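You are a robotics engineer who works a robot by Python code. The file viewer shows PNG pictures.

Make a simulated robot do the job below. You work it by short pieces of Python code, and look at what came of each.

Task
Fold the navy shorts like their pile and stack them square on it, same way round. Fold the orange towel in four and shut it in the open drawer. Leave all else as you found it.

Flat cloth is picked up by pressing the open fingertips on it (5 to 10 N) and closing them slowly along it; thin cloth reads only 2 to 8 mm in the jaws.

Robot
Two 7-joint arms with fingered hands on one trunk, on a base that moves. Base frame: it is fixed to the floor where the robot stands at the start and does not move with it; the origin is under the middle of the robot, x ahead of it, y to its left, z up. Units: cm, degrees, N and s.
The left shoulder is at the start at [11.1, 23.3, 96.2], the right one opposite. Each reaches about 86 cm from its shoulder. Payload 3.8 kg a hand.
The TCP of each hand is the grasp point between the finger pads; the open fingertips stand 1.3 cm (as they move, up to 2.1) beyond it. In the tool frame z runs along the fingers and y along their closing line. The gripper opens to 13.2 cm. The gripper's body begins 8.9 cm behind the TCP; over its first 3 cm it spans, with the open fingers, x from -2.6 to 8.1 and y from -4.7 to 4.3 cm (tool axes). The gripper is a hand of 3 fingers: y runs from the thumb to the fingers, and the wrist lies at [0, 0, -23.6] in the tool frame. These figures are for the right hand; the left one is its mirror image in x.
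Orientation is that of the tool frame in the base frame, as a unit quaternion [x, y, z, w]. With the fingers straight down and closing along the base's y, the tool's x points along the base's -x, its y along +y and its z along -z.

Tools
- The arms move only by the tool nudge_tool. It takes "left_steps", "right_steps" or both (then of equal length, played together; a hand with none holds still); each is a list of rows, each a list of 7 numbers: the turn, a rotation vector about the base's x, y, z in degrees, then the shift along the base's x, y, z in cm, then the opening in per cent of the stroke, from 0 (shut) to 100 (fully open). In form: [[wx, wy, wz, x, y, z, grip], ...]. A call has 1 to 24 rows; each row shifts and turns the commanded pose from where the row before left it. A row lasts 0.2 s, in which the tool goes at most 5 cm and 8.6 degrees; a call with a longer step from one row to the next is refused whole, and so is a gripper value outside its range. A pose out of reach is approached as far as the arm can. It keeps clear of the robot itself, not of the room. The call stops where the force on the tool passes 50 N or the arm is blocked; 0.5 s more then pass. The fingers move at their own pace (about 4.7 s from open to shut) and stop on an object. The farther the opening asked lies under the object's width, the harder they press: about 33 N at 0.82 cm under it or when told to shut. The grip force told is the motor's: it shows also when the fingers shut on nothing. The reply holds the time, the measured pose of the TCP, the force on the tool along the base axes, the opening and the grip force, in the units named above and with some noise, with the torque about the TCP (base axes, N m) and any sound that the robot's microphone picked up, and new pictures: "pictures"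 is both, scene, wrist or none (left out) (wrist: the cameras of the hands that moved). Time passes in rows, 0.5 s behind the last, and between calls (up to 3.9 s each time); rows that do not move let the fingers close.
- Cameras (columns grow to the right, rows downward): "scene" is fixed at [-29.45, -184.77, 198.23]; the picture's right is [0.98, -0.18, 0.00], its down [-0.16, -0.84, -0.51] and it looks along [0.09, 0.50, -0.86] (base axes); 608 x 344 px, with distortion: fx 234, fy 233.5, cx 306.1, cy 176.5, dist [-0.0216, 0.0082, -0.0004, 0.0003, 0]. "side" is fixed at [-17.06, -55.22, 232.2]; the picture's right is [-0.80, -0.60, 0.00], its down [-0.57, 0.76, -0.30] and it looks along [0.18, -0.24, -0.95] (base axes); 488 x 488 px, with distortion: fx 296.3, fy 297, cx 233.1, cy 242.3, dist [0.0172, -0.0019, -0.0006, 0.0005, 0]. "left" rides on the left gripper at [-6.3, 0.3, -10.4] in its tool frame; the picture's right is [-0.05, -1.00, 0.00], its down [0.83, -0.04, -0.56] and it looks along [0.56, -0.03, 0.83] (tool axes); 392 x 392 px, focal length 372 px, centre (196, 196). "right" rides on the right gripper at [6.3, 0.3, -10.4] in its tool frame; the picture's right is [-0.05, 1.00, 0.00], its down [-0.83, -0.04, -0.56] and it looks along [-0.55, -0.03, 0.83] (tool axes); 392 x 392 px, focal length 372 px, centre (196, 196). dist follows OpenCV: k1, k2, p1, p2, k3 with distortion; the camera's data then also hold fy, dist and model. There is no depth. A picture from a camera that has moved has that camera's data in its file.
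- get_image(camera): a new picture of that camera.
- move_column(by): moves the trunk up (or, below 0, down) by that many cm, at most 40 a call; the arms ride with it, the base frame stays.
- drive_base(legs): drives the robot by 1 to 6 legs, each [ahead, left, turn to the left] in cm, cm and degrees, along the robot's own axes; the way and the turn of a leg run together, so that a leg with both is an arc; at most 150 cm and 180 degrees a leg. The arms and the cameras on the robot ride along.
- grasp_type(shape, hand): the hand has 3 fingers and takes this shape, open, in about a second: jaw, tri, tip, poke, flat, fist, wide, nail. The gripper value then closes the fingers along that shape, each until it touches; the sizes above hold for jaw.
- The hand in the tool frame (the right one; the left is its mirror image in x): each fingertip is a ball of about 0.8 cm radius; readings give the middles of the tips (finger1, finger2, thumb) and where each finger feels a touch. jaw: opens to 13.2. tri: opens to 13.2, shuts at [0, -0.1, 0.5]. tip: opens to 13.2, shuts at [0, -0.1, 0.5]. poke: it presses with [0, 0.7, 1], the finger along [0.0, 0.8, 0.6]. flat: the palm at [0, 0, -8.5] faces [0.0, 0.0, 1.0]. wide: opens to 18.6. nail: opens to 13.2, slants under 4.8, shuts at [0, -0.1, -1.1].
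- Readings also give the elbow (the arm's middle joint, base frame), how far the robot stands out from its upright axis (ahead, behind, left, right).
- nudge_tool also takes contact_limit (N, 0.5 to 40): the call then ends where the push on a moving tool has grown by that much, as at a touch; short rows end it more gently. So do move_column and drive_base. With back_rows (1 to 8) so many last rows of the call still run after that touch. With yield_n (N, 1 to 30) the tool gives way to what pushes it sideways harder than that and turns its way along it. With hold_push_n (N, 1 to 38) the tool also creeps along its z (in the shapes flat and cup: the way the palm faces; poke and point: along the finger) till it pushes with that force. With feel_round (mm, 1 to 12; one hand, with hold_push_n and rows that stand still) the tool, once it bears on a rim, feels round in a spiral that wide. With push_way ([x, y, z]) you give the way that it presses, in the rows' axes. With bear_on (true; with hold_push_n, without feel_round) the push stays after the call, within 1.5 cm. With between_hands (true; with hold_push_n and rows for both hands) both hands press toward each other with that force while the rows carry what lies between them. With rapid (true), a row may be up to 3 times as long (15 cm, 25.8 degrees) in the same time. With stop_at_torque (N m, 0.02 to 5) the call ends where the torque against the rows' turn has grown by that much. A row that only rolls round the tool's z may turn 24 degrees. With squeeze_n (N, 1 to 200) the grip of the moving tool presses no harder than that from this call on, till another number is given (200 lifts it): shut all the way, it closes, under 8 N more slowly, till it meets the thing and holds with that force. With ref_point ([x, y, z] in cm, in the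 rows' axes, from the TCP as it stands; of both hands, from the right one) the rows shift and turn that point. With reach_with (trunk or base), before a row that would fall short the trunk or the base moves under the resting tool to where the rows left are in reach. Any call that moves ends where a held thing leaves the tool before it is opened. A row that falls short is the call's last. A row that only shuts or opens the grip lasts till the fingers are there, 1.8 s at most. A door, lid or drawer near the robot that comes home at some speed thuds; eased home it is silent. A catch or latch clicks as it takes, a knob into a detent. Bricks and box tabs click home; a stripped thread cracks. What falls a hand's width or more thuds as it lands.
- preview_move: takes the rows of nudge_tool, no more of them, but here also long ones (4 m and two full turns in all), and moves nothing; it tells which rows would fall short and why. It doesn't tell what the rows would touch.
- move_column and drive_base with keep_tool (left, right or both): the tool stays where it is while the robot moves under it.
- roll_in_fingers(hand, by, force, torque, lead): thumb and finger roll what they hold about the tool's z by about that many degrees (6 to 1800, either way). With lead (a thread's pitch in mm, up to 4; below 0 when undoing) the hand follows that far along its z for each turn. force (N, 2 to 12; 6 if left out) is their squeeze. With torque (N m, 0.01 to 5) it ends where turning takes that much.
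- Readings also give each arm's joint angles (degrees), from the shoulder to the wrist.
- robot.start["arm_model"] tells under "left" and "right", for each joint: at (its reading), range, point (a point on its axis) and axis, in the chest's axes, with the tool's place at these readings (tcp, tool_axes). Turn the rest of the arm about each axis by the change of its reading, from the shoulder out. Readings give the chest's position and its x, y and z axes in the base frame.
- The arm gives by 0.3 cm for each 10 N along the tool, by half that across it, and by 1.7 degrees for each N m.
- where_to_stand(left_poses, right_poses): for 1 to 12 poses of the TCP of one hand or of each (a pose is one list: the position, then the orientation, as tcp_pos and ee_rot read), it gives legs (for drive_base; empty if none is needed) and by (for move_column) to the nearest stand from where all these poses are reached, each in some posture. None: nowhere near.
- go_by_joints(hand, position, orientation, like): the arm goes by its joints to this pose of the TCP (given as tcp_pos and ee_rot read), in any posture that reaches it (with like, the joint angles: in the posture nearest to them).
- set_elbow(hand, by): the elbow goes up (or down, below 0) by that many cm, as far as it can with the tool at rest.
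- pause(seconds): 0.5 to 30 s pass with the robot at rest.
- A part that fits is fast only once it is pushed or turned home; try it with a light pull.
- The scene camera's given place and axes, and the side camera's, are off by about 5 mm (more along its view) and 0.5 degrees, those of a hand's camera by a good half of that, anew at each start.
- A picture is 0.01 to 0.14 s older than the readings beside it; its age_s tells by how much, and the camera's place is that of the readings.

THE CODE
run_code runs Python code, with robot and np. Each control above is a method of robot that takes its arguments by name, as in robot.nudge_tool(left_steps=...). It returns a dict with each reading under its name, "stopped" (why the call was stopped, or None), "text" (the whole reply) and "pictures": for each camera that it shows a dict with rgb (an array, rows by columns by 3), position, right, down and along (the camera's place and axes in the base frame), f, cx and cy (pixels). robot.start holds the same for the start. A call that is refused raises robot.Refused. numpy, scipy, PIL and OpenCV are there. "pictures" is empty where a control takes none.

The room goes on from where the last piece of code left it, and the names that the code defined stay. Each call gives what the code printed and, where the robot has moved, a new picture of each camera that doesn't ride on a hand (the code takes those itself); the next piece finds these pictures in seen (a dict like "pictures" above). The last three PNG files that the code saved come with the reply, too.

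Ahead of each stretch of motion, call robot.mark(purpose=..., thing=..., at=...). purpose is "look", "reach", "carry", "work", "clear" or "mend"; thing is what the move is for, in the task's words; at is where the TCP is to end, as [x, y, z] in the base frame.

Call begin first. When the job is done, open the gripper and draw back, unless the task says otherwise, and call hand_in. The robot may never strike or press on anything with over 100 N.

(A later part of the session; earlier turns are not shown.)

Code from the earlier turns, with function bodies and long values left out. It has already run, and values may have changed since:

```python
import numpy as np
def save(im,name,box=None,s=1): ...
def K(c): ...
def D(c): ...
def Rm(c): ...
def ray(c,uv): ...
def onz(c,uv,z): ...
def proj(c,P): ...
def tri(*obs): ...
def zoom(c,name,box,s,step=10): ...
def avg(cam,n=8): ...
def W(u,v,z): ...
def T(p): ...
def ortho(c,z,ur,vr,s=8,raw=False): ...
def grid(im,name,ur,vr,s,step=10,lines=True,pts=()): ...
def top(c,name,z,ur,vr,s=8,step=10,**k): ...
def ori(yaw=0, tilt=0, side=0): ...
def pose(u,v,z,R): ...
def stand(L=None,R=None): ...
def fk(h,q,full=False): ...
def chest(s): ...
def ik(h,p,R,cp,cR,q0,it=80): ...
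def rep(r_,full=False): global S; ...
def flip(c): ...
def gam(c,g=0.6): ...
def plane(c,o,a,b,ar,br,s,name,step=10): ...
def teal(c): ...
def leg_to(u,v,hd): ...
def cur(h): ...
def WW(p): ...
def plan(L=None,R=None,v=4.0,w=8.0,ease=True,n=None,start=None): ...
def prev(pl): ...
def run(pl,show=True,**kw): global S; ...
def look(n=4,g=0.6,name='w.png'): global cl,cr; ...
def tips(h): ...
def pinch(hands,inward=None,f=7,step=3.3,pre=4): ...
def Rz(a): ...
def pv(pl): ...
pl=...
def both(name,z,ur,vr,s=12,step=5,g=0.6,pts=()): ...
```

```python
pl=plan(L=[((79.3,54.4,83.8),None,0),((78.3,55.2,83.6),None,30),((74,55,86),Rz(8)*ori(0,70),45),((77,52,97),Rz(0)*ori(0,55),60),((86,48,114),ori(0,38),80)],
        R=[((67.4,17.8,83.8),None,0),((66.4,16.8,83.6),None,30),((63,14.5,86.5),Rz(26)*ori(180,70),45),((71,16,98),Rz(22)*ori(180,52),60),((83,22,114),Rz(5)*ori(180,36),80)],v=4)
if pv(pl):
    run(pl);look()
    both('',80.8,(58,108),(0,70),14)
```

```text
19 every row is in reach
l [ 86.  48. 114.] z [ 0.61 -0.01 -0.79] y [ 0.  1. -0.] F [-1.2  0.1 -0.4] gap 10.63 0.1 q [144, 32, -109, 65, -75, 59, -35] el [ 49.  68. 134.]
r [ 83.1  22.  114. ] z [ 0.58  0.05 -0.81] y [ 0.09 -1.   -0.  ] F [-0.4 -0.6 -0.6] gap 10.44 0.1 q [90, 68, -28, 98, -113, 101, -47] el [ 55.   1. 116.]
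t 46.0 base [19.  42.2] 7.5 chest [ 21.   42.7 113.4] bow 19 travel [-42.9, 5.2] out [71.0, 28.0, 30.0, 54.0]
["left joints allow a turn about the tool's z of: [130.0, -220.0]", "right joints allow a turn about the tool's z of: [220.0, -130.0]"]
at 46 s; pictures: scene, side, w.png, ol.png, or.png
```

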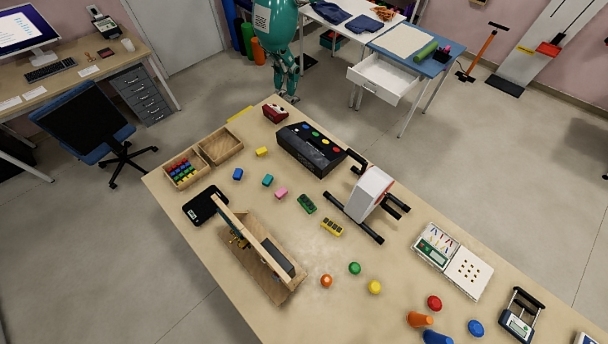

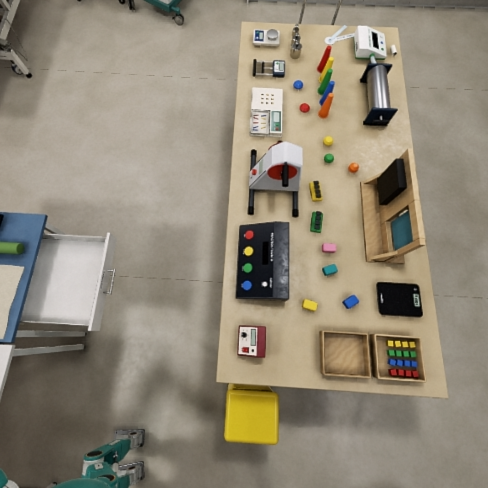

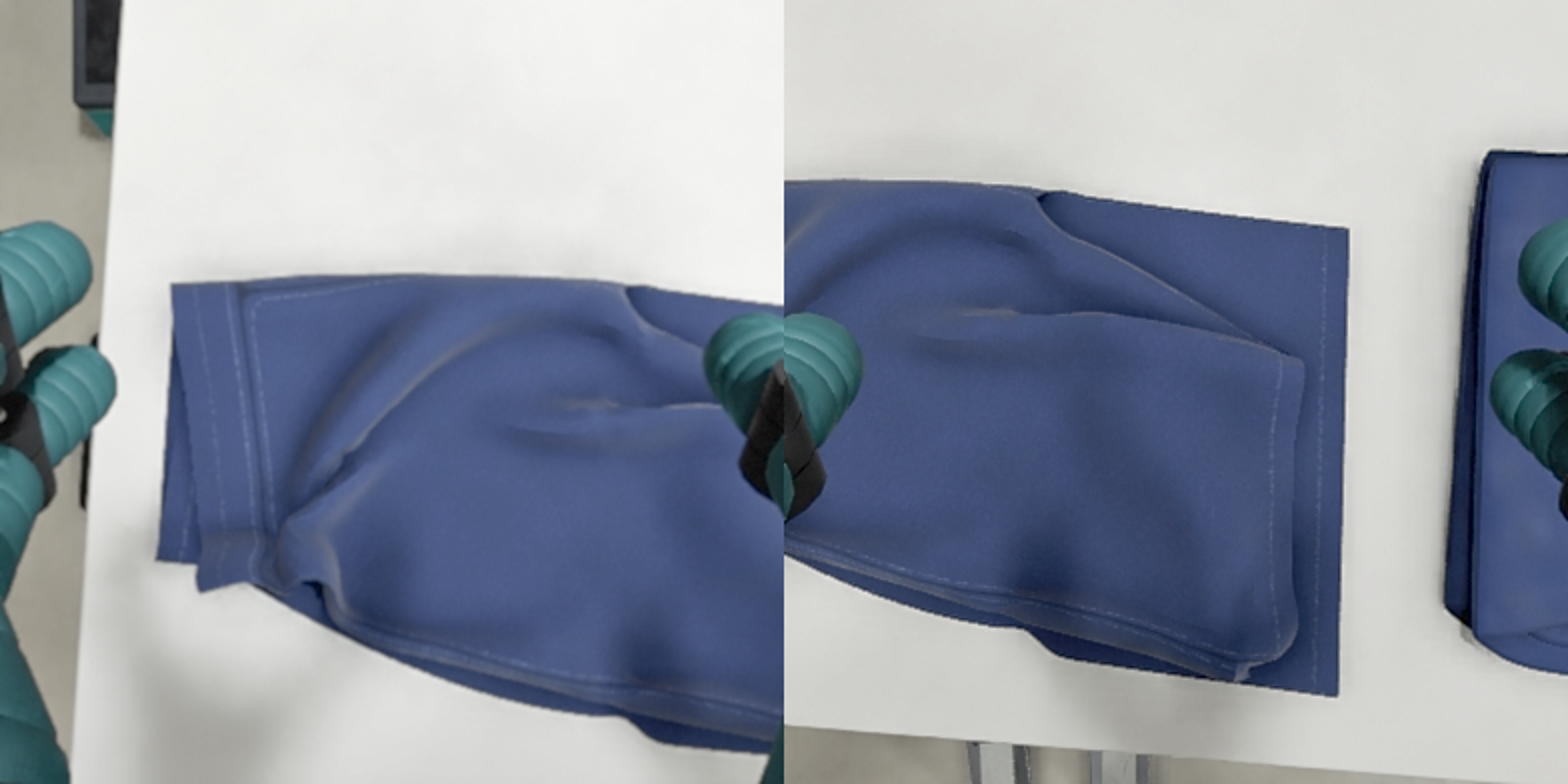

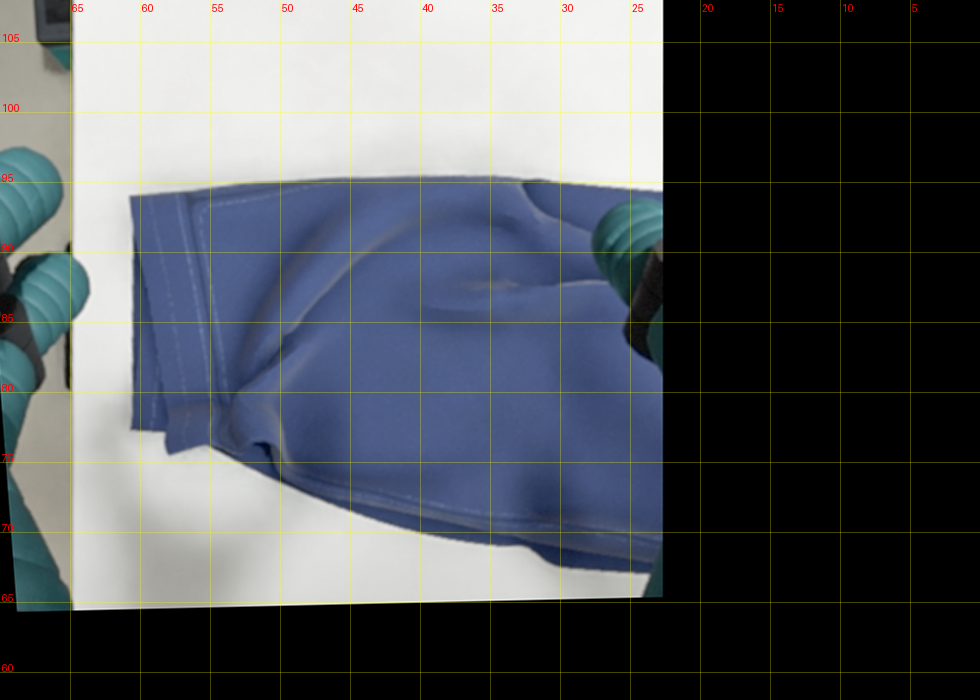

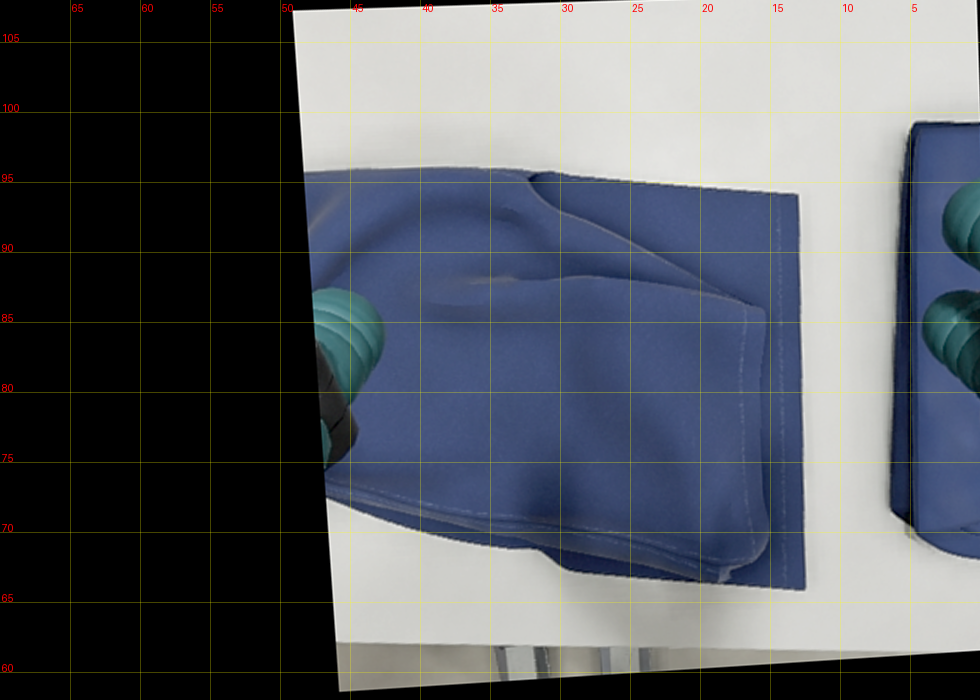

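```python
cl_ov,cr_ov=cl,cr
robot.mark(purpose='mend',thing='navy shorts',at=list(W(86,17,82)))
pl=plan(R=[((85,15,100),ori(130,18),60),((86,13.5,89),ori(90,3),40)],v=4)
if pv(pl):
    run(pl);look()
    top(gam(cr),'b.png',81,(70,102),(8,45),22,2,pts=tips('right'))
    zoom(gam(cr,0.5),'a.png',(0,0,392,392),3,20)
```

```text
15 every row is in reach
l [ 86.  48. 114.] z [ 0.61 -0.01 -0.79] y [ 0.  1. -0.] F [-1.1  0.1 -0.5] gap 10.63 0.0 q [144, 32, -109, 65, -76, 59, -35] el [ 49.  68. 134.]
r [86.  13.5 89. ] z [ 0.05 -0.   -1.  ] y [-1.    0.   -0.05] F [ 0.  -0.1  0.3] gap 5.22 0.1 q [77, 53, -29, 60, -119, 102, 21] el [ 57.   6. 106.]
t 49.4 base [19.  42.2] 7.5 chest [ 21.   42.8 113.3] bow 19 travel [-42.9, 5.2] out [71.0, 28.0, 30.0, 49.0]
["right joints allow a turn about the tool's z of: [160.0, -190.0]"]
at 49 s; pictures: scene, side, w.png, b.png, a.png
```

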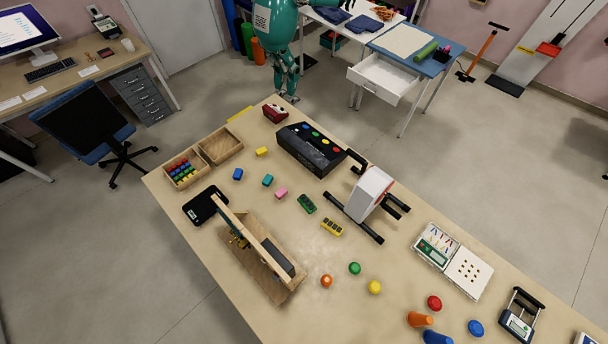

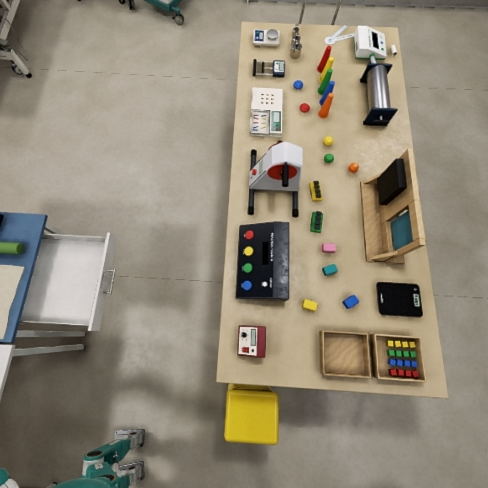

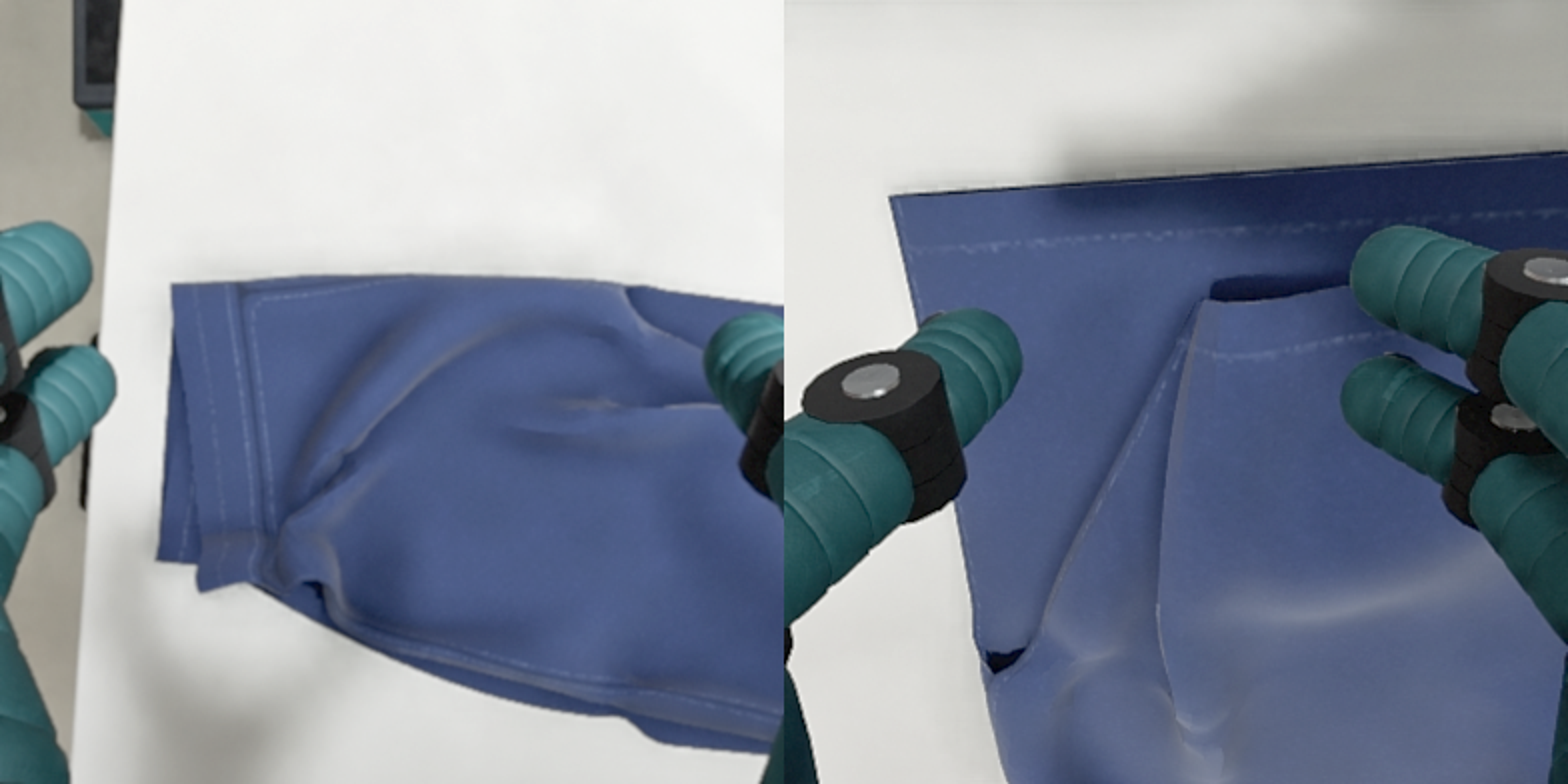

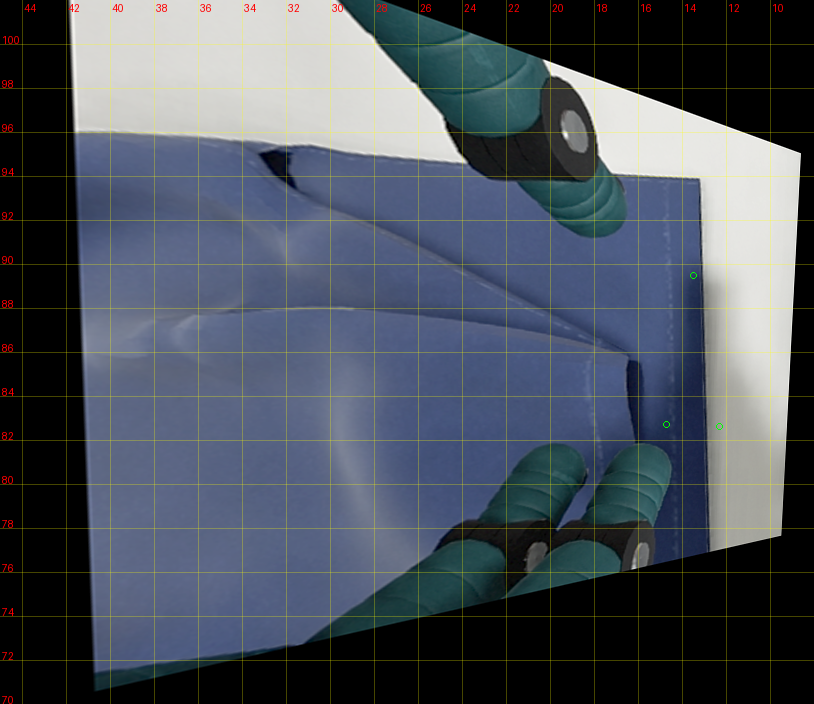

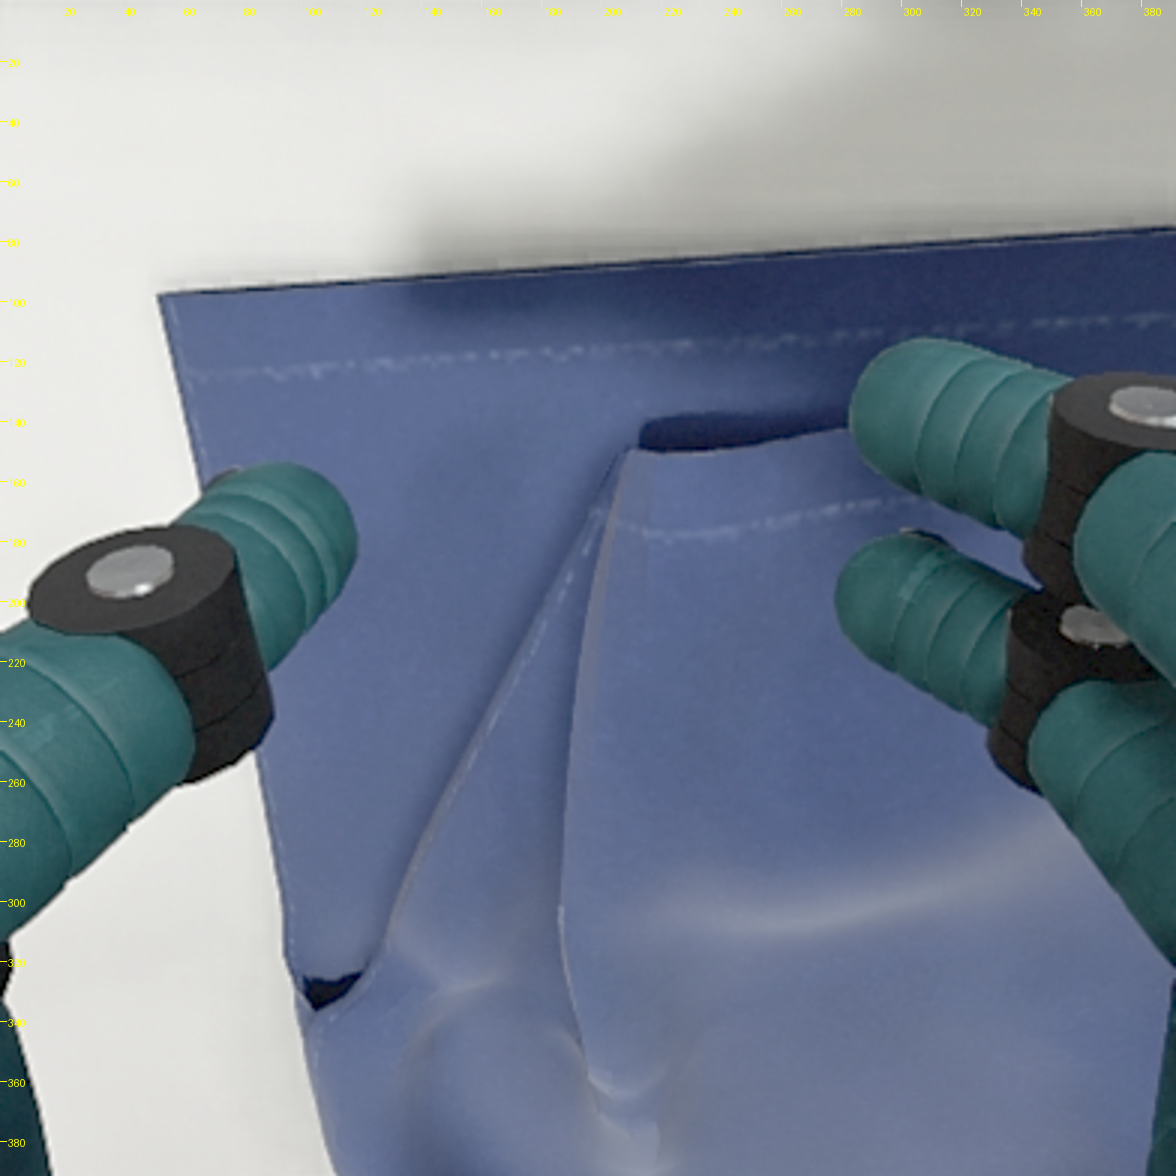

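```python
def tcp_for(p,R,off): return np.array(p,float)-T(R.apply(off))
Ra=Rz(-24)*ori(90,9);off=[0,3.44,0.46]
pa=tcp_for((89.2,24.5,82.6),Ra,off);print(pa)
pl=plan(R=[(pa+[-1,-2,3],Rz(-16)*ori(90,7),40),(pa,Ra,40)],v=3)
if pv(pl):
    run(pl);print(tips('right'))
    p0,R0=cur('right')
    dd=WW((2.4,-0.7,0))/4
    rows=[[0,0,0,0,0,0,40.]]*5+[[0,0,2.5,*map(float,dd),40.]]*4
    run({'right_steps':rows},hold_push_n=2.5,ref_point=list(map(float,R0.apply(off))))
    print(tips('right'));look()
    top(gam(cr),'b.png',81,(76,102),(8,45),22,2,pts=tips('right'))
```

```text
[92.2381672  23.14732081 83.5924712 ]
6 every row is in reach
l [ 86.  48. 114.] z [ 0.61 -0.01 -0.79] y [ 0.  1. -0.] F [-1.1  0.  -0.1] gap 10.63 0.1 q [144, 32, -109, 65, -76, 59, -35] el [ 49.  68. 134.]
r [92.3 23.1 83.6] z [ 0.14 -0.06 -0.99] y [-0.9   0.4  -0.16] F [ 0.3 -0.1 -0.2] gap 5.22 0.1 q [88, 34, -36, 35, -130, 87, 44] el [ 60.  17. 106.]
t 51.1 base [19.  42.2] 7.5 chest [ 21.   42.8 113.3] bow 19 travel [-42.9, 5.2] out [76.0, 28.0, 30.0, 38.0]
["right joints allow a turn about the tool's z of: [130.0, -220.0]"]
[[88.8 23.4 82.6]
 [89.8 25.6 82.6]
 [95.5 21.7 83.8]]
l [ 86.  48. 114.] z [ 0.61 -0.01 -0.79] y [ 0.  1. -0.] F [-1.6 -0.  -0.4] gap 10.63 0.1 q [144, 32, -109, 65, -76, 59, -35] el [ 49.  68. 134.]
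r [93.8 23.  82.8] z [ 0.15 -0.04 -0.99] y [-0.94  0.3  -0.16] F [ 0.3  0.1 -0.1] gap 5.22 0.0 q [96, 28, -37, 12, -130, 78, 28] el [ 61.  22. 110.]
t 53.2 base [19.  42.2] 7.5 chest [ 21.   42.7 113.3] bow 19 travel [-42.9, 5.2] out [78.0, 28.0, 30.0, 37.0]
['right hand out of reach, approached as far as the arm can: row 8 (row 8: the arm is stretched; short by 0.4 cm and 1.0 degrees)', "right joints allow a turn about the tool's z of: [0.0, -10.0]"]
[[90.3 22.9 81.8]
 [91.1 25.2 81.8]
 [97.2 21.9 83. ]]
at 53 s; pictures: scene, side, w.png, b.png
```

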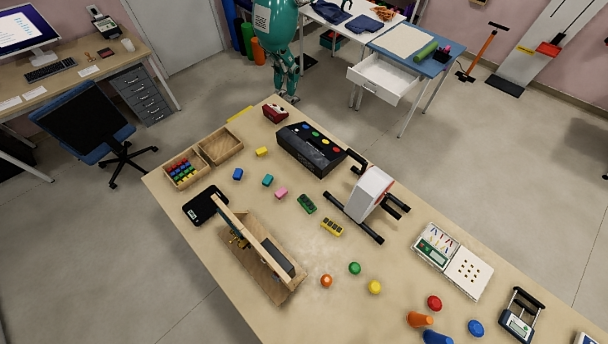

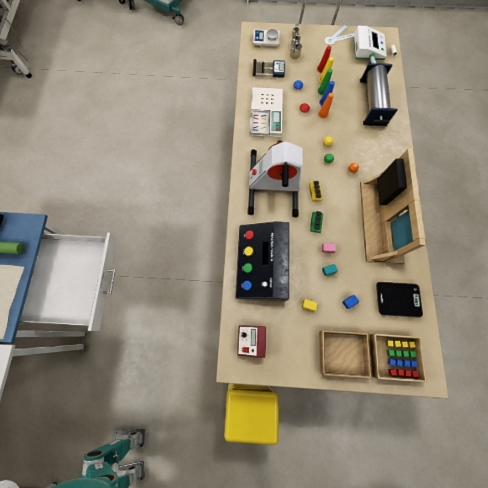

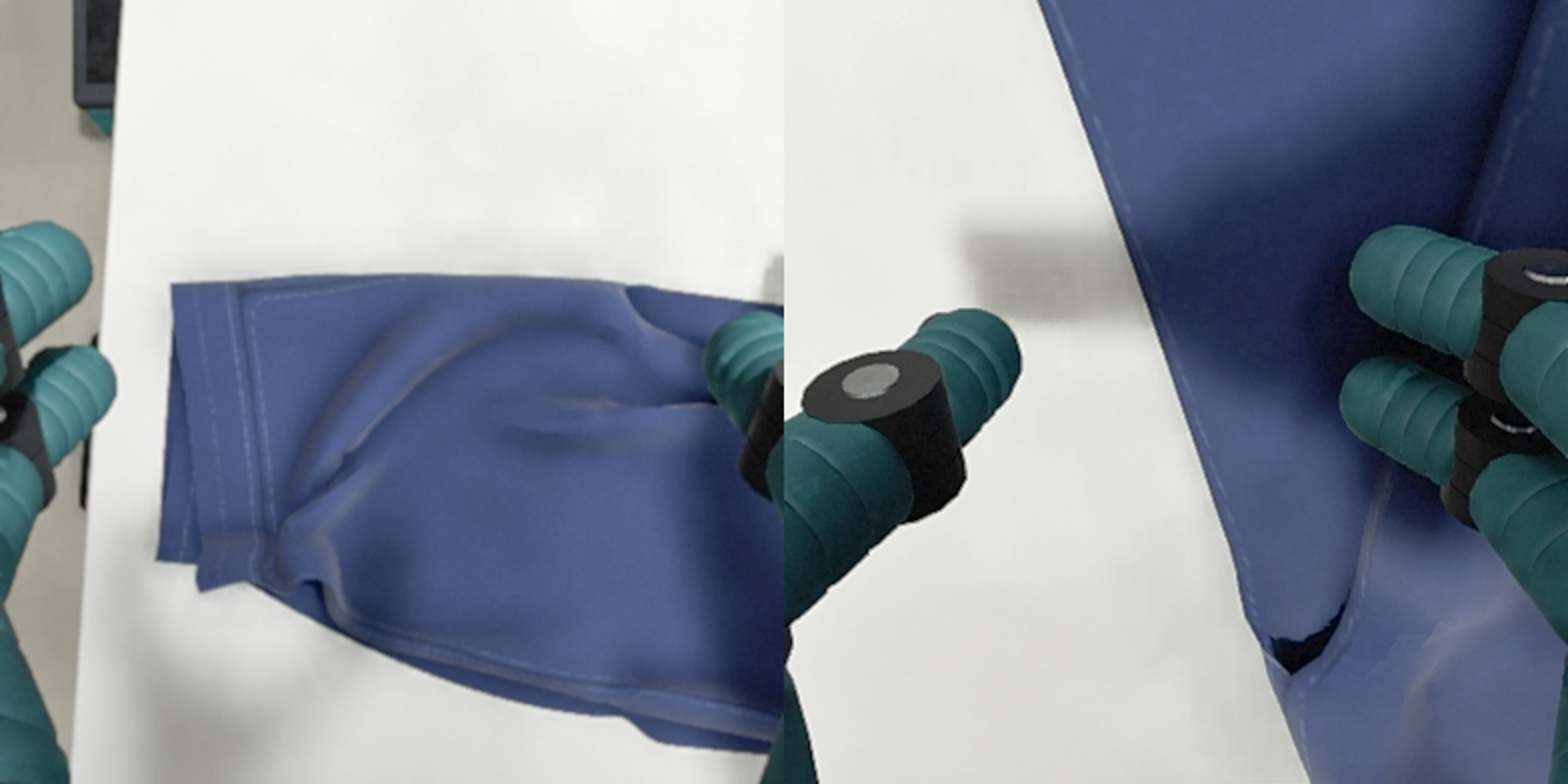

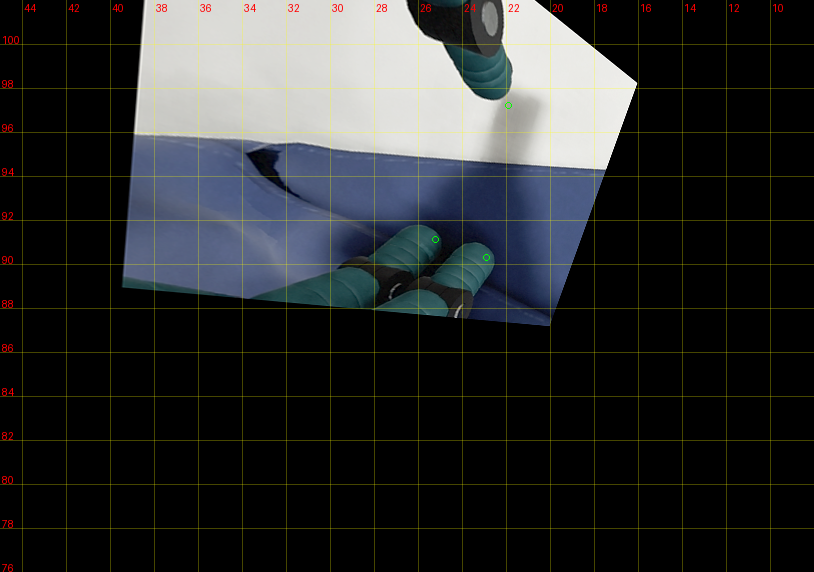

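```python
pl=plan(R=[((91.8,23.2,85.5),Ra,40)],v=2)
run(pl,show=False)
lg=leg_to(44,24,30);print(lg)
rep(robot.drive_base(legs=[lg],keep_tool='both'))
look();print(tips('right'))
top(gam(cr),'b.png',81,(76,102),(8,45),22,2,pts=tips('right'))
```

```text
[17.95230031317517, -25.489570540778825, 22.5]
l [ 86.1  48.5 114. ] z [ 0.61 -0.   -0.79] y [-0.01  1.   -0.  ] F [-1.2 -0.  -0.4] gap 10.63 0.0 q [156, 58, -107, 116, -81, 50, -29] el [ 49.  67. 139.]
r [92.2 23.7 85.5] z [ 0.14 -0.06 -0.99] y [-0.91  0.4  -0.15] F [ 0.4 -0.1  0. ] gap 5.22 0.1 q [53, 57, -28, 127, -116, 115, 116] el [89. -3. 99.]
t 61.3 base [44.3 24.5] 30.4 chest [ 46.   25.7 113.3] bow 19 travel [-42.9, 5.2] out [54.0, 28.0, 41.0, 54.0]
[[88.6 23.9 84.5]
 [89.7 26.1 84.5]
 [95.4 22.3 85.7]]
at 61 s; pictures: scene, side, w.png, b.png
```

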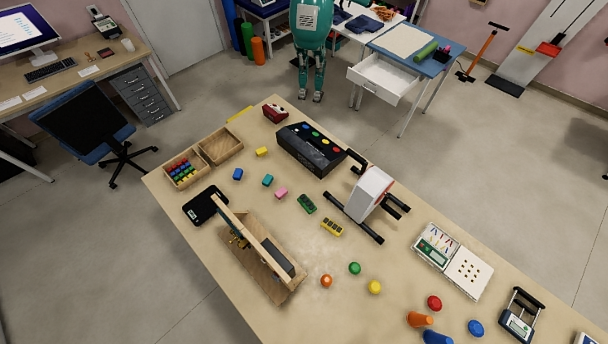

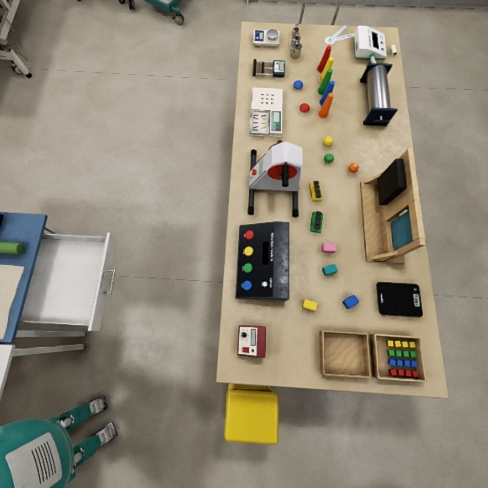

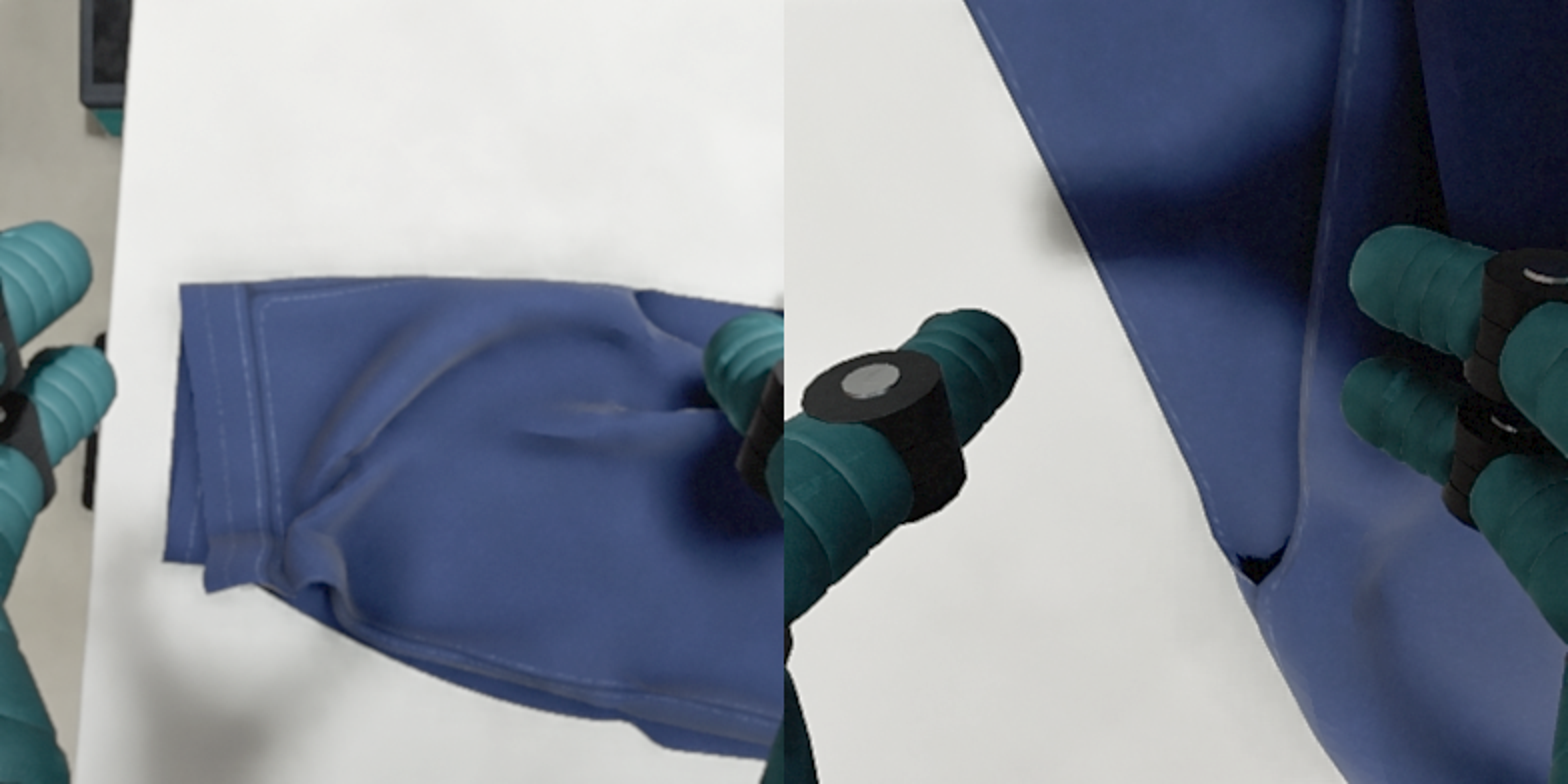

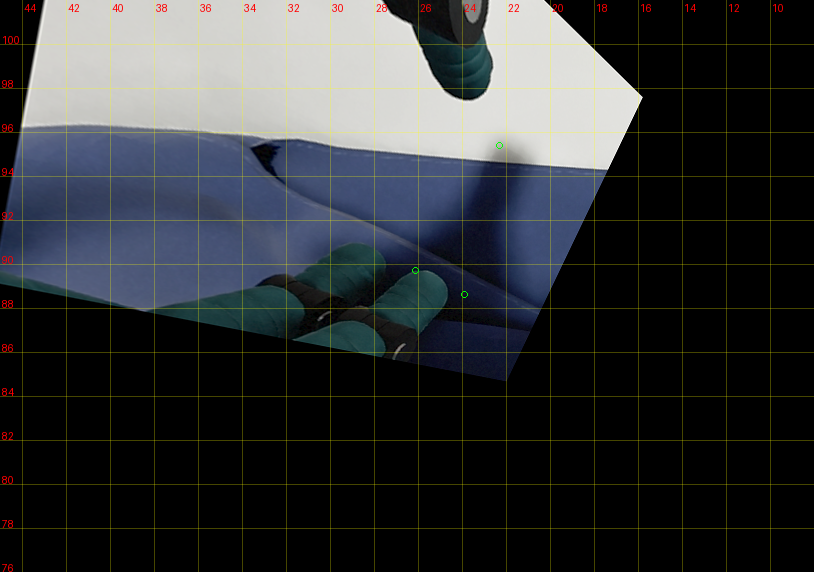

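```python
dd=WW((0.02,0,-0.6))
r_=run({'right_steps':[[0,0,0,*map(float,WW((0.1,0,-1.2))),40.]]*2+[[0,0,0,*map(float,WW((0,0,-0.3))),40.]]*5},contact_limit=2.0)
print(tips('right'))
p0,R0=cur('right')
if r_['stopped']:
    dd=WW((2.5,-0.7,0))/4
    rows=[[0,0,2.5,*map(float,dd),40.]]*4
    run({'right_steps':rows},hold_push_n=2.5,ref_point=list(map(float,R0.apply(off))))
print(tips('right'));look()
top(gam(cr),'b.png',81,(76,102),(8,45),22,2,pts=tips('right'))
```

```text
STOPPED stopped in row 7 (right hand): the force on the tool changed by as much as was asked; the commanded pose now lies on the row's line, as far along as the tool got
l [ 86.1  48.5 114. ] z [ 0.61 -0.   -0.79] y [-0.01  1.   -0.  ] F [-1.1  0.1 -0.3] gap 10.63 0.1 q [156, 58, -107, 116, -81, 50, -29] el [ 49.  67. 139.]
r [92.4 23.7 82.3] z [ 0.14 -0.06 -0.99] y [-0.91  0.4  -0.15] F [ 0.3 -0.2  1.1] gap 5.22 0.1 q [56, 62, -39, 125, -116, 104, 118] el [ 89.  -5. 101.]
t 63.8 base [44.3 24.5] 30.4 chest [ 46.   25.7 113.3] bow 19 travel [-43.0, 5.2] out [54.0, 28.0, 41.0, 55.0]
["right joints allow a turn about the tool's z of: [60.0, -300.0]", "stopped in row 7 (right hand): the force on the tool changed by as much as was asked; the commanded pose now lies on the row's line, as far along as the tool got"]
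[[88.8 23.9 81.3]
 [89.9 26.2 81.2]
 [95.6 22.3 82.4]]
l [ 86.1  48.5 114. ] z [ 0.61 -0.   -0.79] y [-0.01  1.   -0.  ] F [-1.2  0.1 -0.4] gap 10.63 0.1 q [156, 58, -107, 116, -81, 50, -29] el [ 49.  67. 139.]
r [95.1 23.5 82.3] z [ 0.15 -0.03 -0.99] y [-0.96  0.23 -0.15] F [ 0.2 -0.   0. ] gap 5.29 0.1 q [56, 65, -39, 122, -116, 100, 104] el [ 90.  -5. 102.]
t 65.0 base [44.3 24.5] 30.4 chest [ 46.   25.7 113.3] bow 19 travel [-43.0, 5.2] out [54.0, 28.0, 41.0, 56.0]
["right joints allow a turn about the tool's z of: [70.0, -280.0]"]
[[91.5 23.1 81.2]
 [92.1 25.5 81.2]
 [98.5 22.7 82.4]]
at 65 s; pictures: scene, side, w.png, b.png
```

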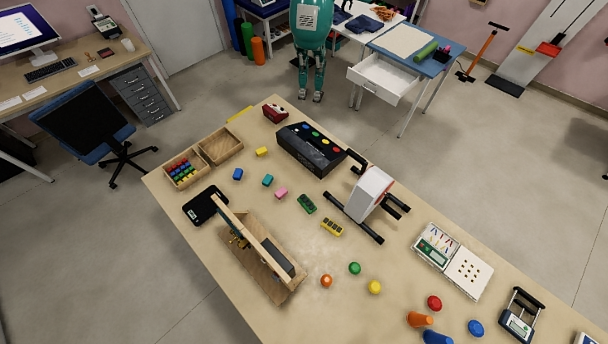

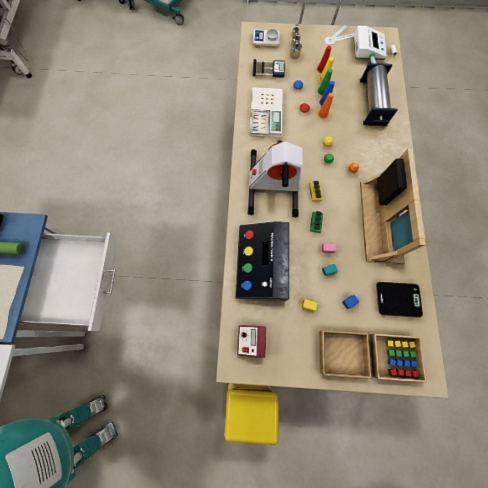

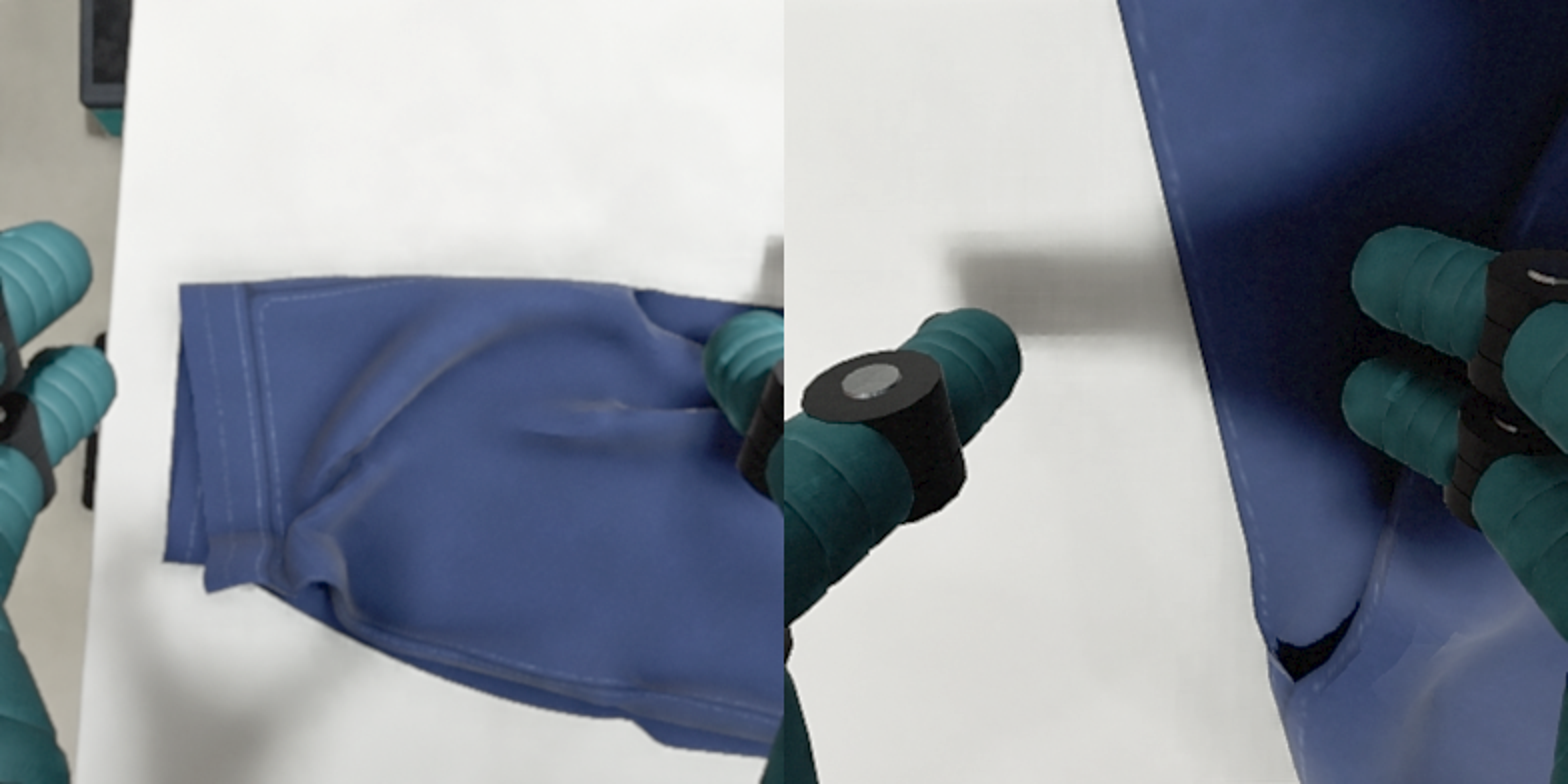

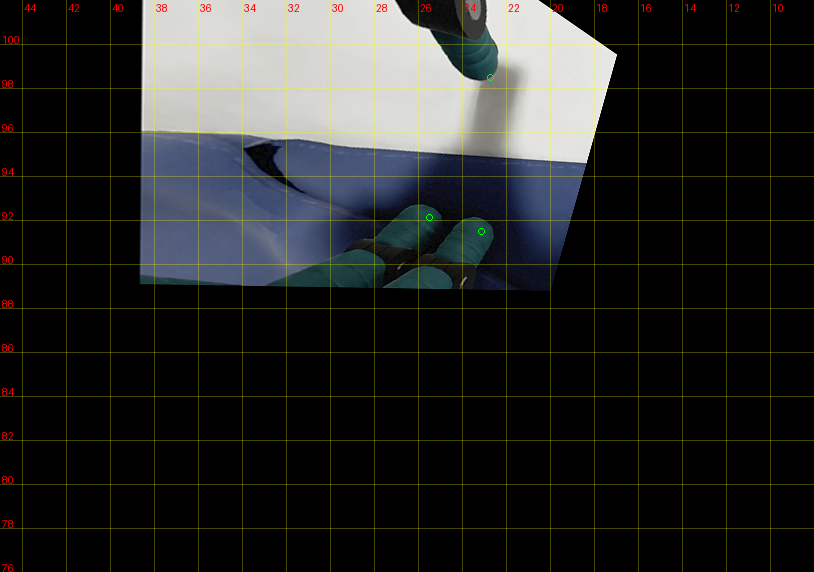

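```python
Ra=Rz(-22)*ori(90,9)
pa=tcp_for((89.6,25.2,81.35),Ra,off)
p0,R0=cur('right')
pl=plan(R=[(p0+[-0.6,0.2,1.3],None,40),(pa+[0,0,1.3],Ra,40),(pa,Ra,40)],v=1.3)
run(pl,show=False)
p0,R0=cur('right')
dd=WW((2.4,-0.7,0))/6
rows=[[0,0,0,0,0,0,40.]]*4+[[0,0,1.5,*map(float,dd),40.]]*6
run({'right_steps':rows},hold_push_n=5,ref_point=list(map(float,R0.apply(off))))
print(tips('right'));look(g=0.45)
top(gam(cr,.45),'b.png',81,(76,102),(8,45),22,2,pts=tips('right'))
```

```text
l [ 86.1  48.5 114. ] z [ 0.61 -0.   -0.79] y [-0.01  1.   -0.  ] F [-1.3 -0.2 -0.4] gap 10.63 0.1 q [156, 58, -107, 116, -81, 50, -29] el [ 49.  67. 139.]
r [95.2 23.7 82.2] z [ 0.15 -0.03 -0.99] y [-0.96  0.22 -0.16] F [-0.9  0.6  1.4] gap 5.27 0.0 q [61, 68, -46, 121, -114, 95, 106] el [ 90.  -5. 105.]
t 69.1 base [44.3 24.5] 30.4 chest [ 46.   25.7 113.3] bow 19 travel [-43.0, 5.2] out [54.0, 28.0, 41.0, 56.0]
["right joints allow a turn about the tool's z of: [80.0, -280.0]"]
[[91.8 23.3 81.2]
 [92.3 25.5 81.1]
 [98.7 22.9 82.4]]
at 69 s; pictures: scene, side, w.png, b.png
```

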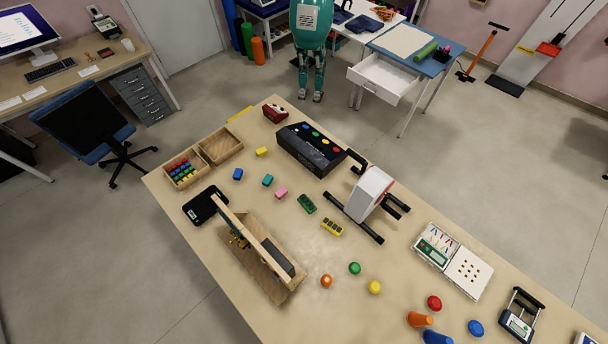

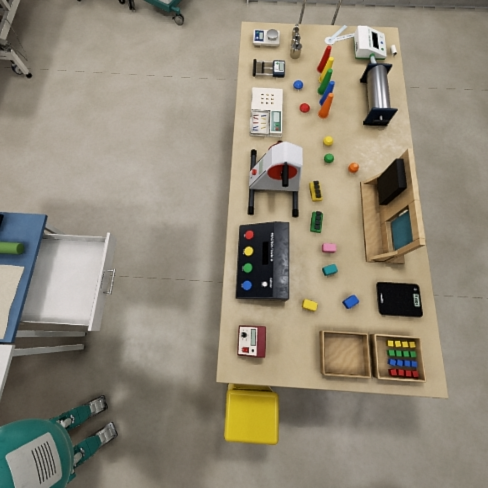

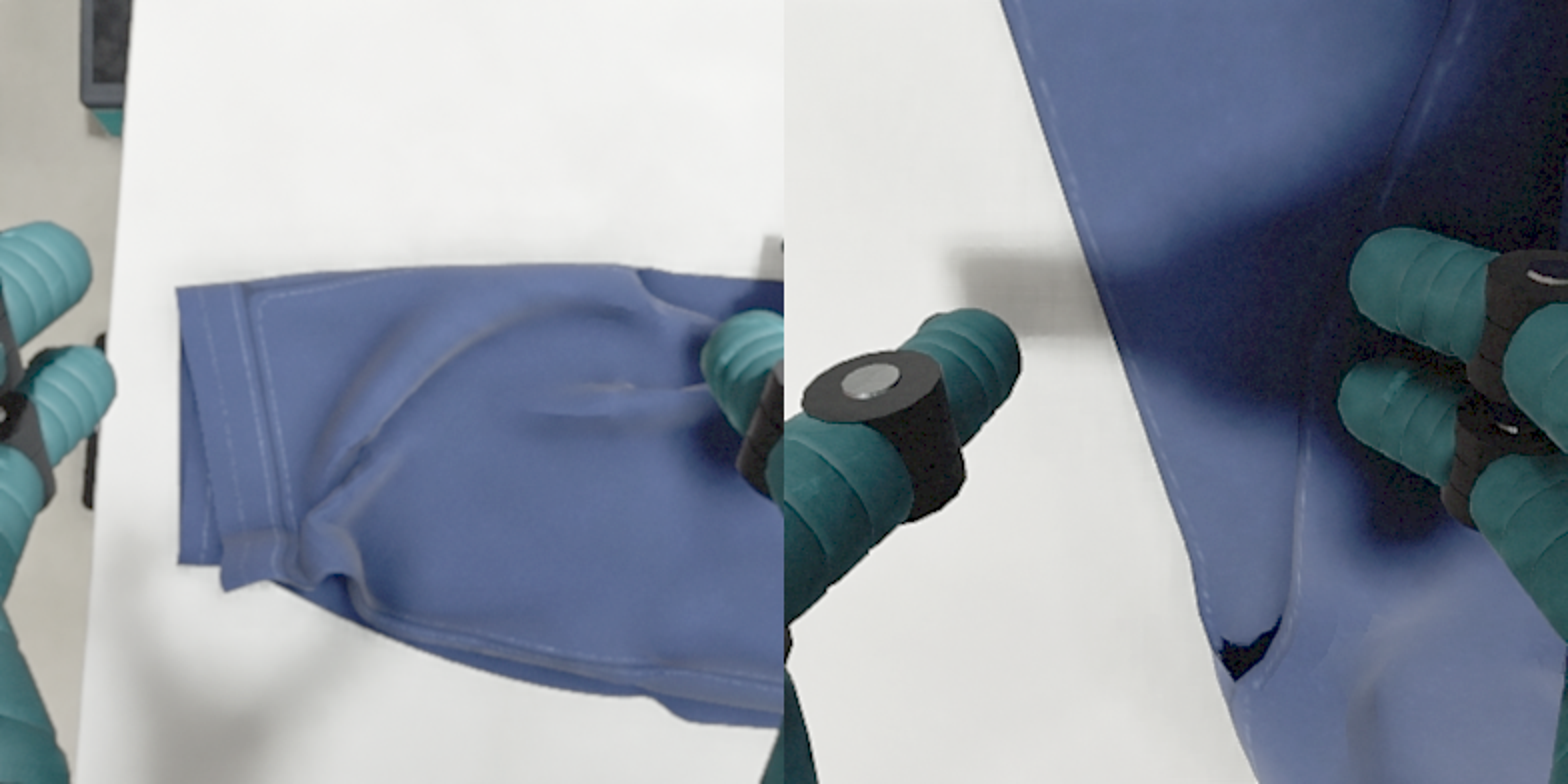

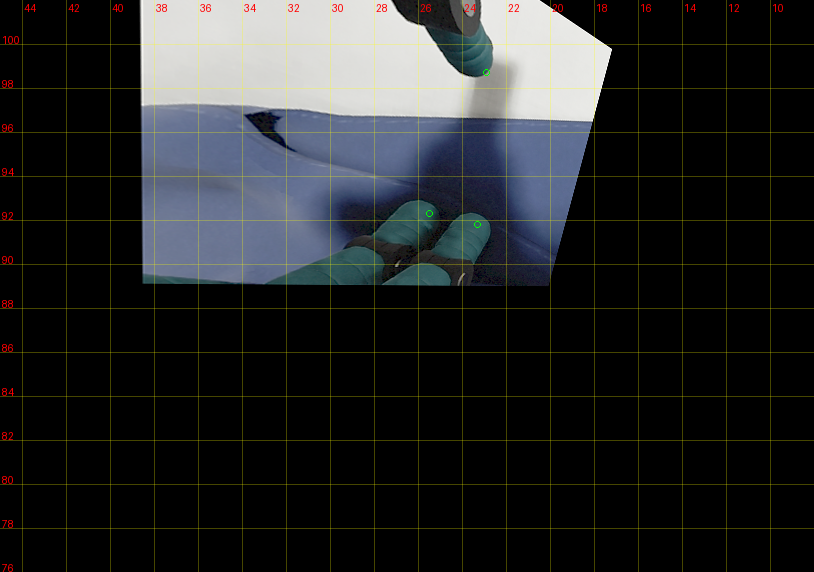

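```python
p0,R0=cur('right')
pl=plan(R=[(p0+[0,0,2],None,40),((86,20.5,88),ori(90,-0.5),66)],v=2.5)
if pv(pl):
    run(pl);print(tips('right'));look(g=0.45)
    top(gam(cr,.45),'b.png',80.8,(74,102),(8,45),22,2,pts=tips('right'))
```

```text
8 every row is in reach
l [ 86.1  48.5 114. ] z [ 0.61 -0.   -0.79] y [-0.01  1.   -0.  ] F [-1.3  0.  -0.6] gap 10.63 0.1 q [156, 58, -107, 116, -81, 50, -29] el [ 49.  67. 139.]
r [86.1 20.6 87.9] z [-0.01 -0.   -1.  ] y [-1.   -0.    0.01] F [0.  0.4 0.2] gap 8.53 0.1 q [59, 77, -37, 137, -94, 96, 101] el [ 89.  -9. 109.]
t 71.2 base [44.3 24.5] 30.4 chest [ 46.   25.7 113.3] bow 19 travel [-43.0, 5.2] out [54.0, 28.0, 41.0, 58.0]
["right joints allow a turn about the tool's z of: [70.0, -270.0]"]
[[81.  19.4 87.4]
 [81.  21.7 87.5]
 [91.2 20.6 87.4]]
at 71 s; pictures: scene, side, w.png, b.png
```

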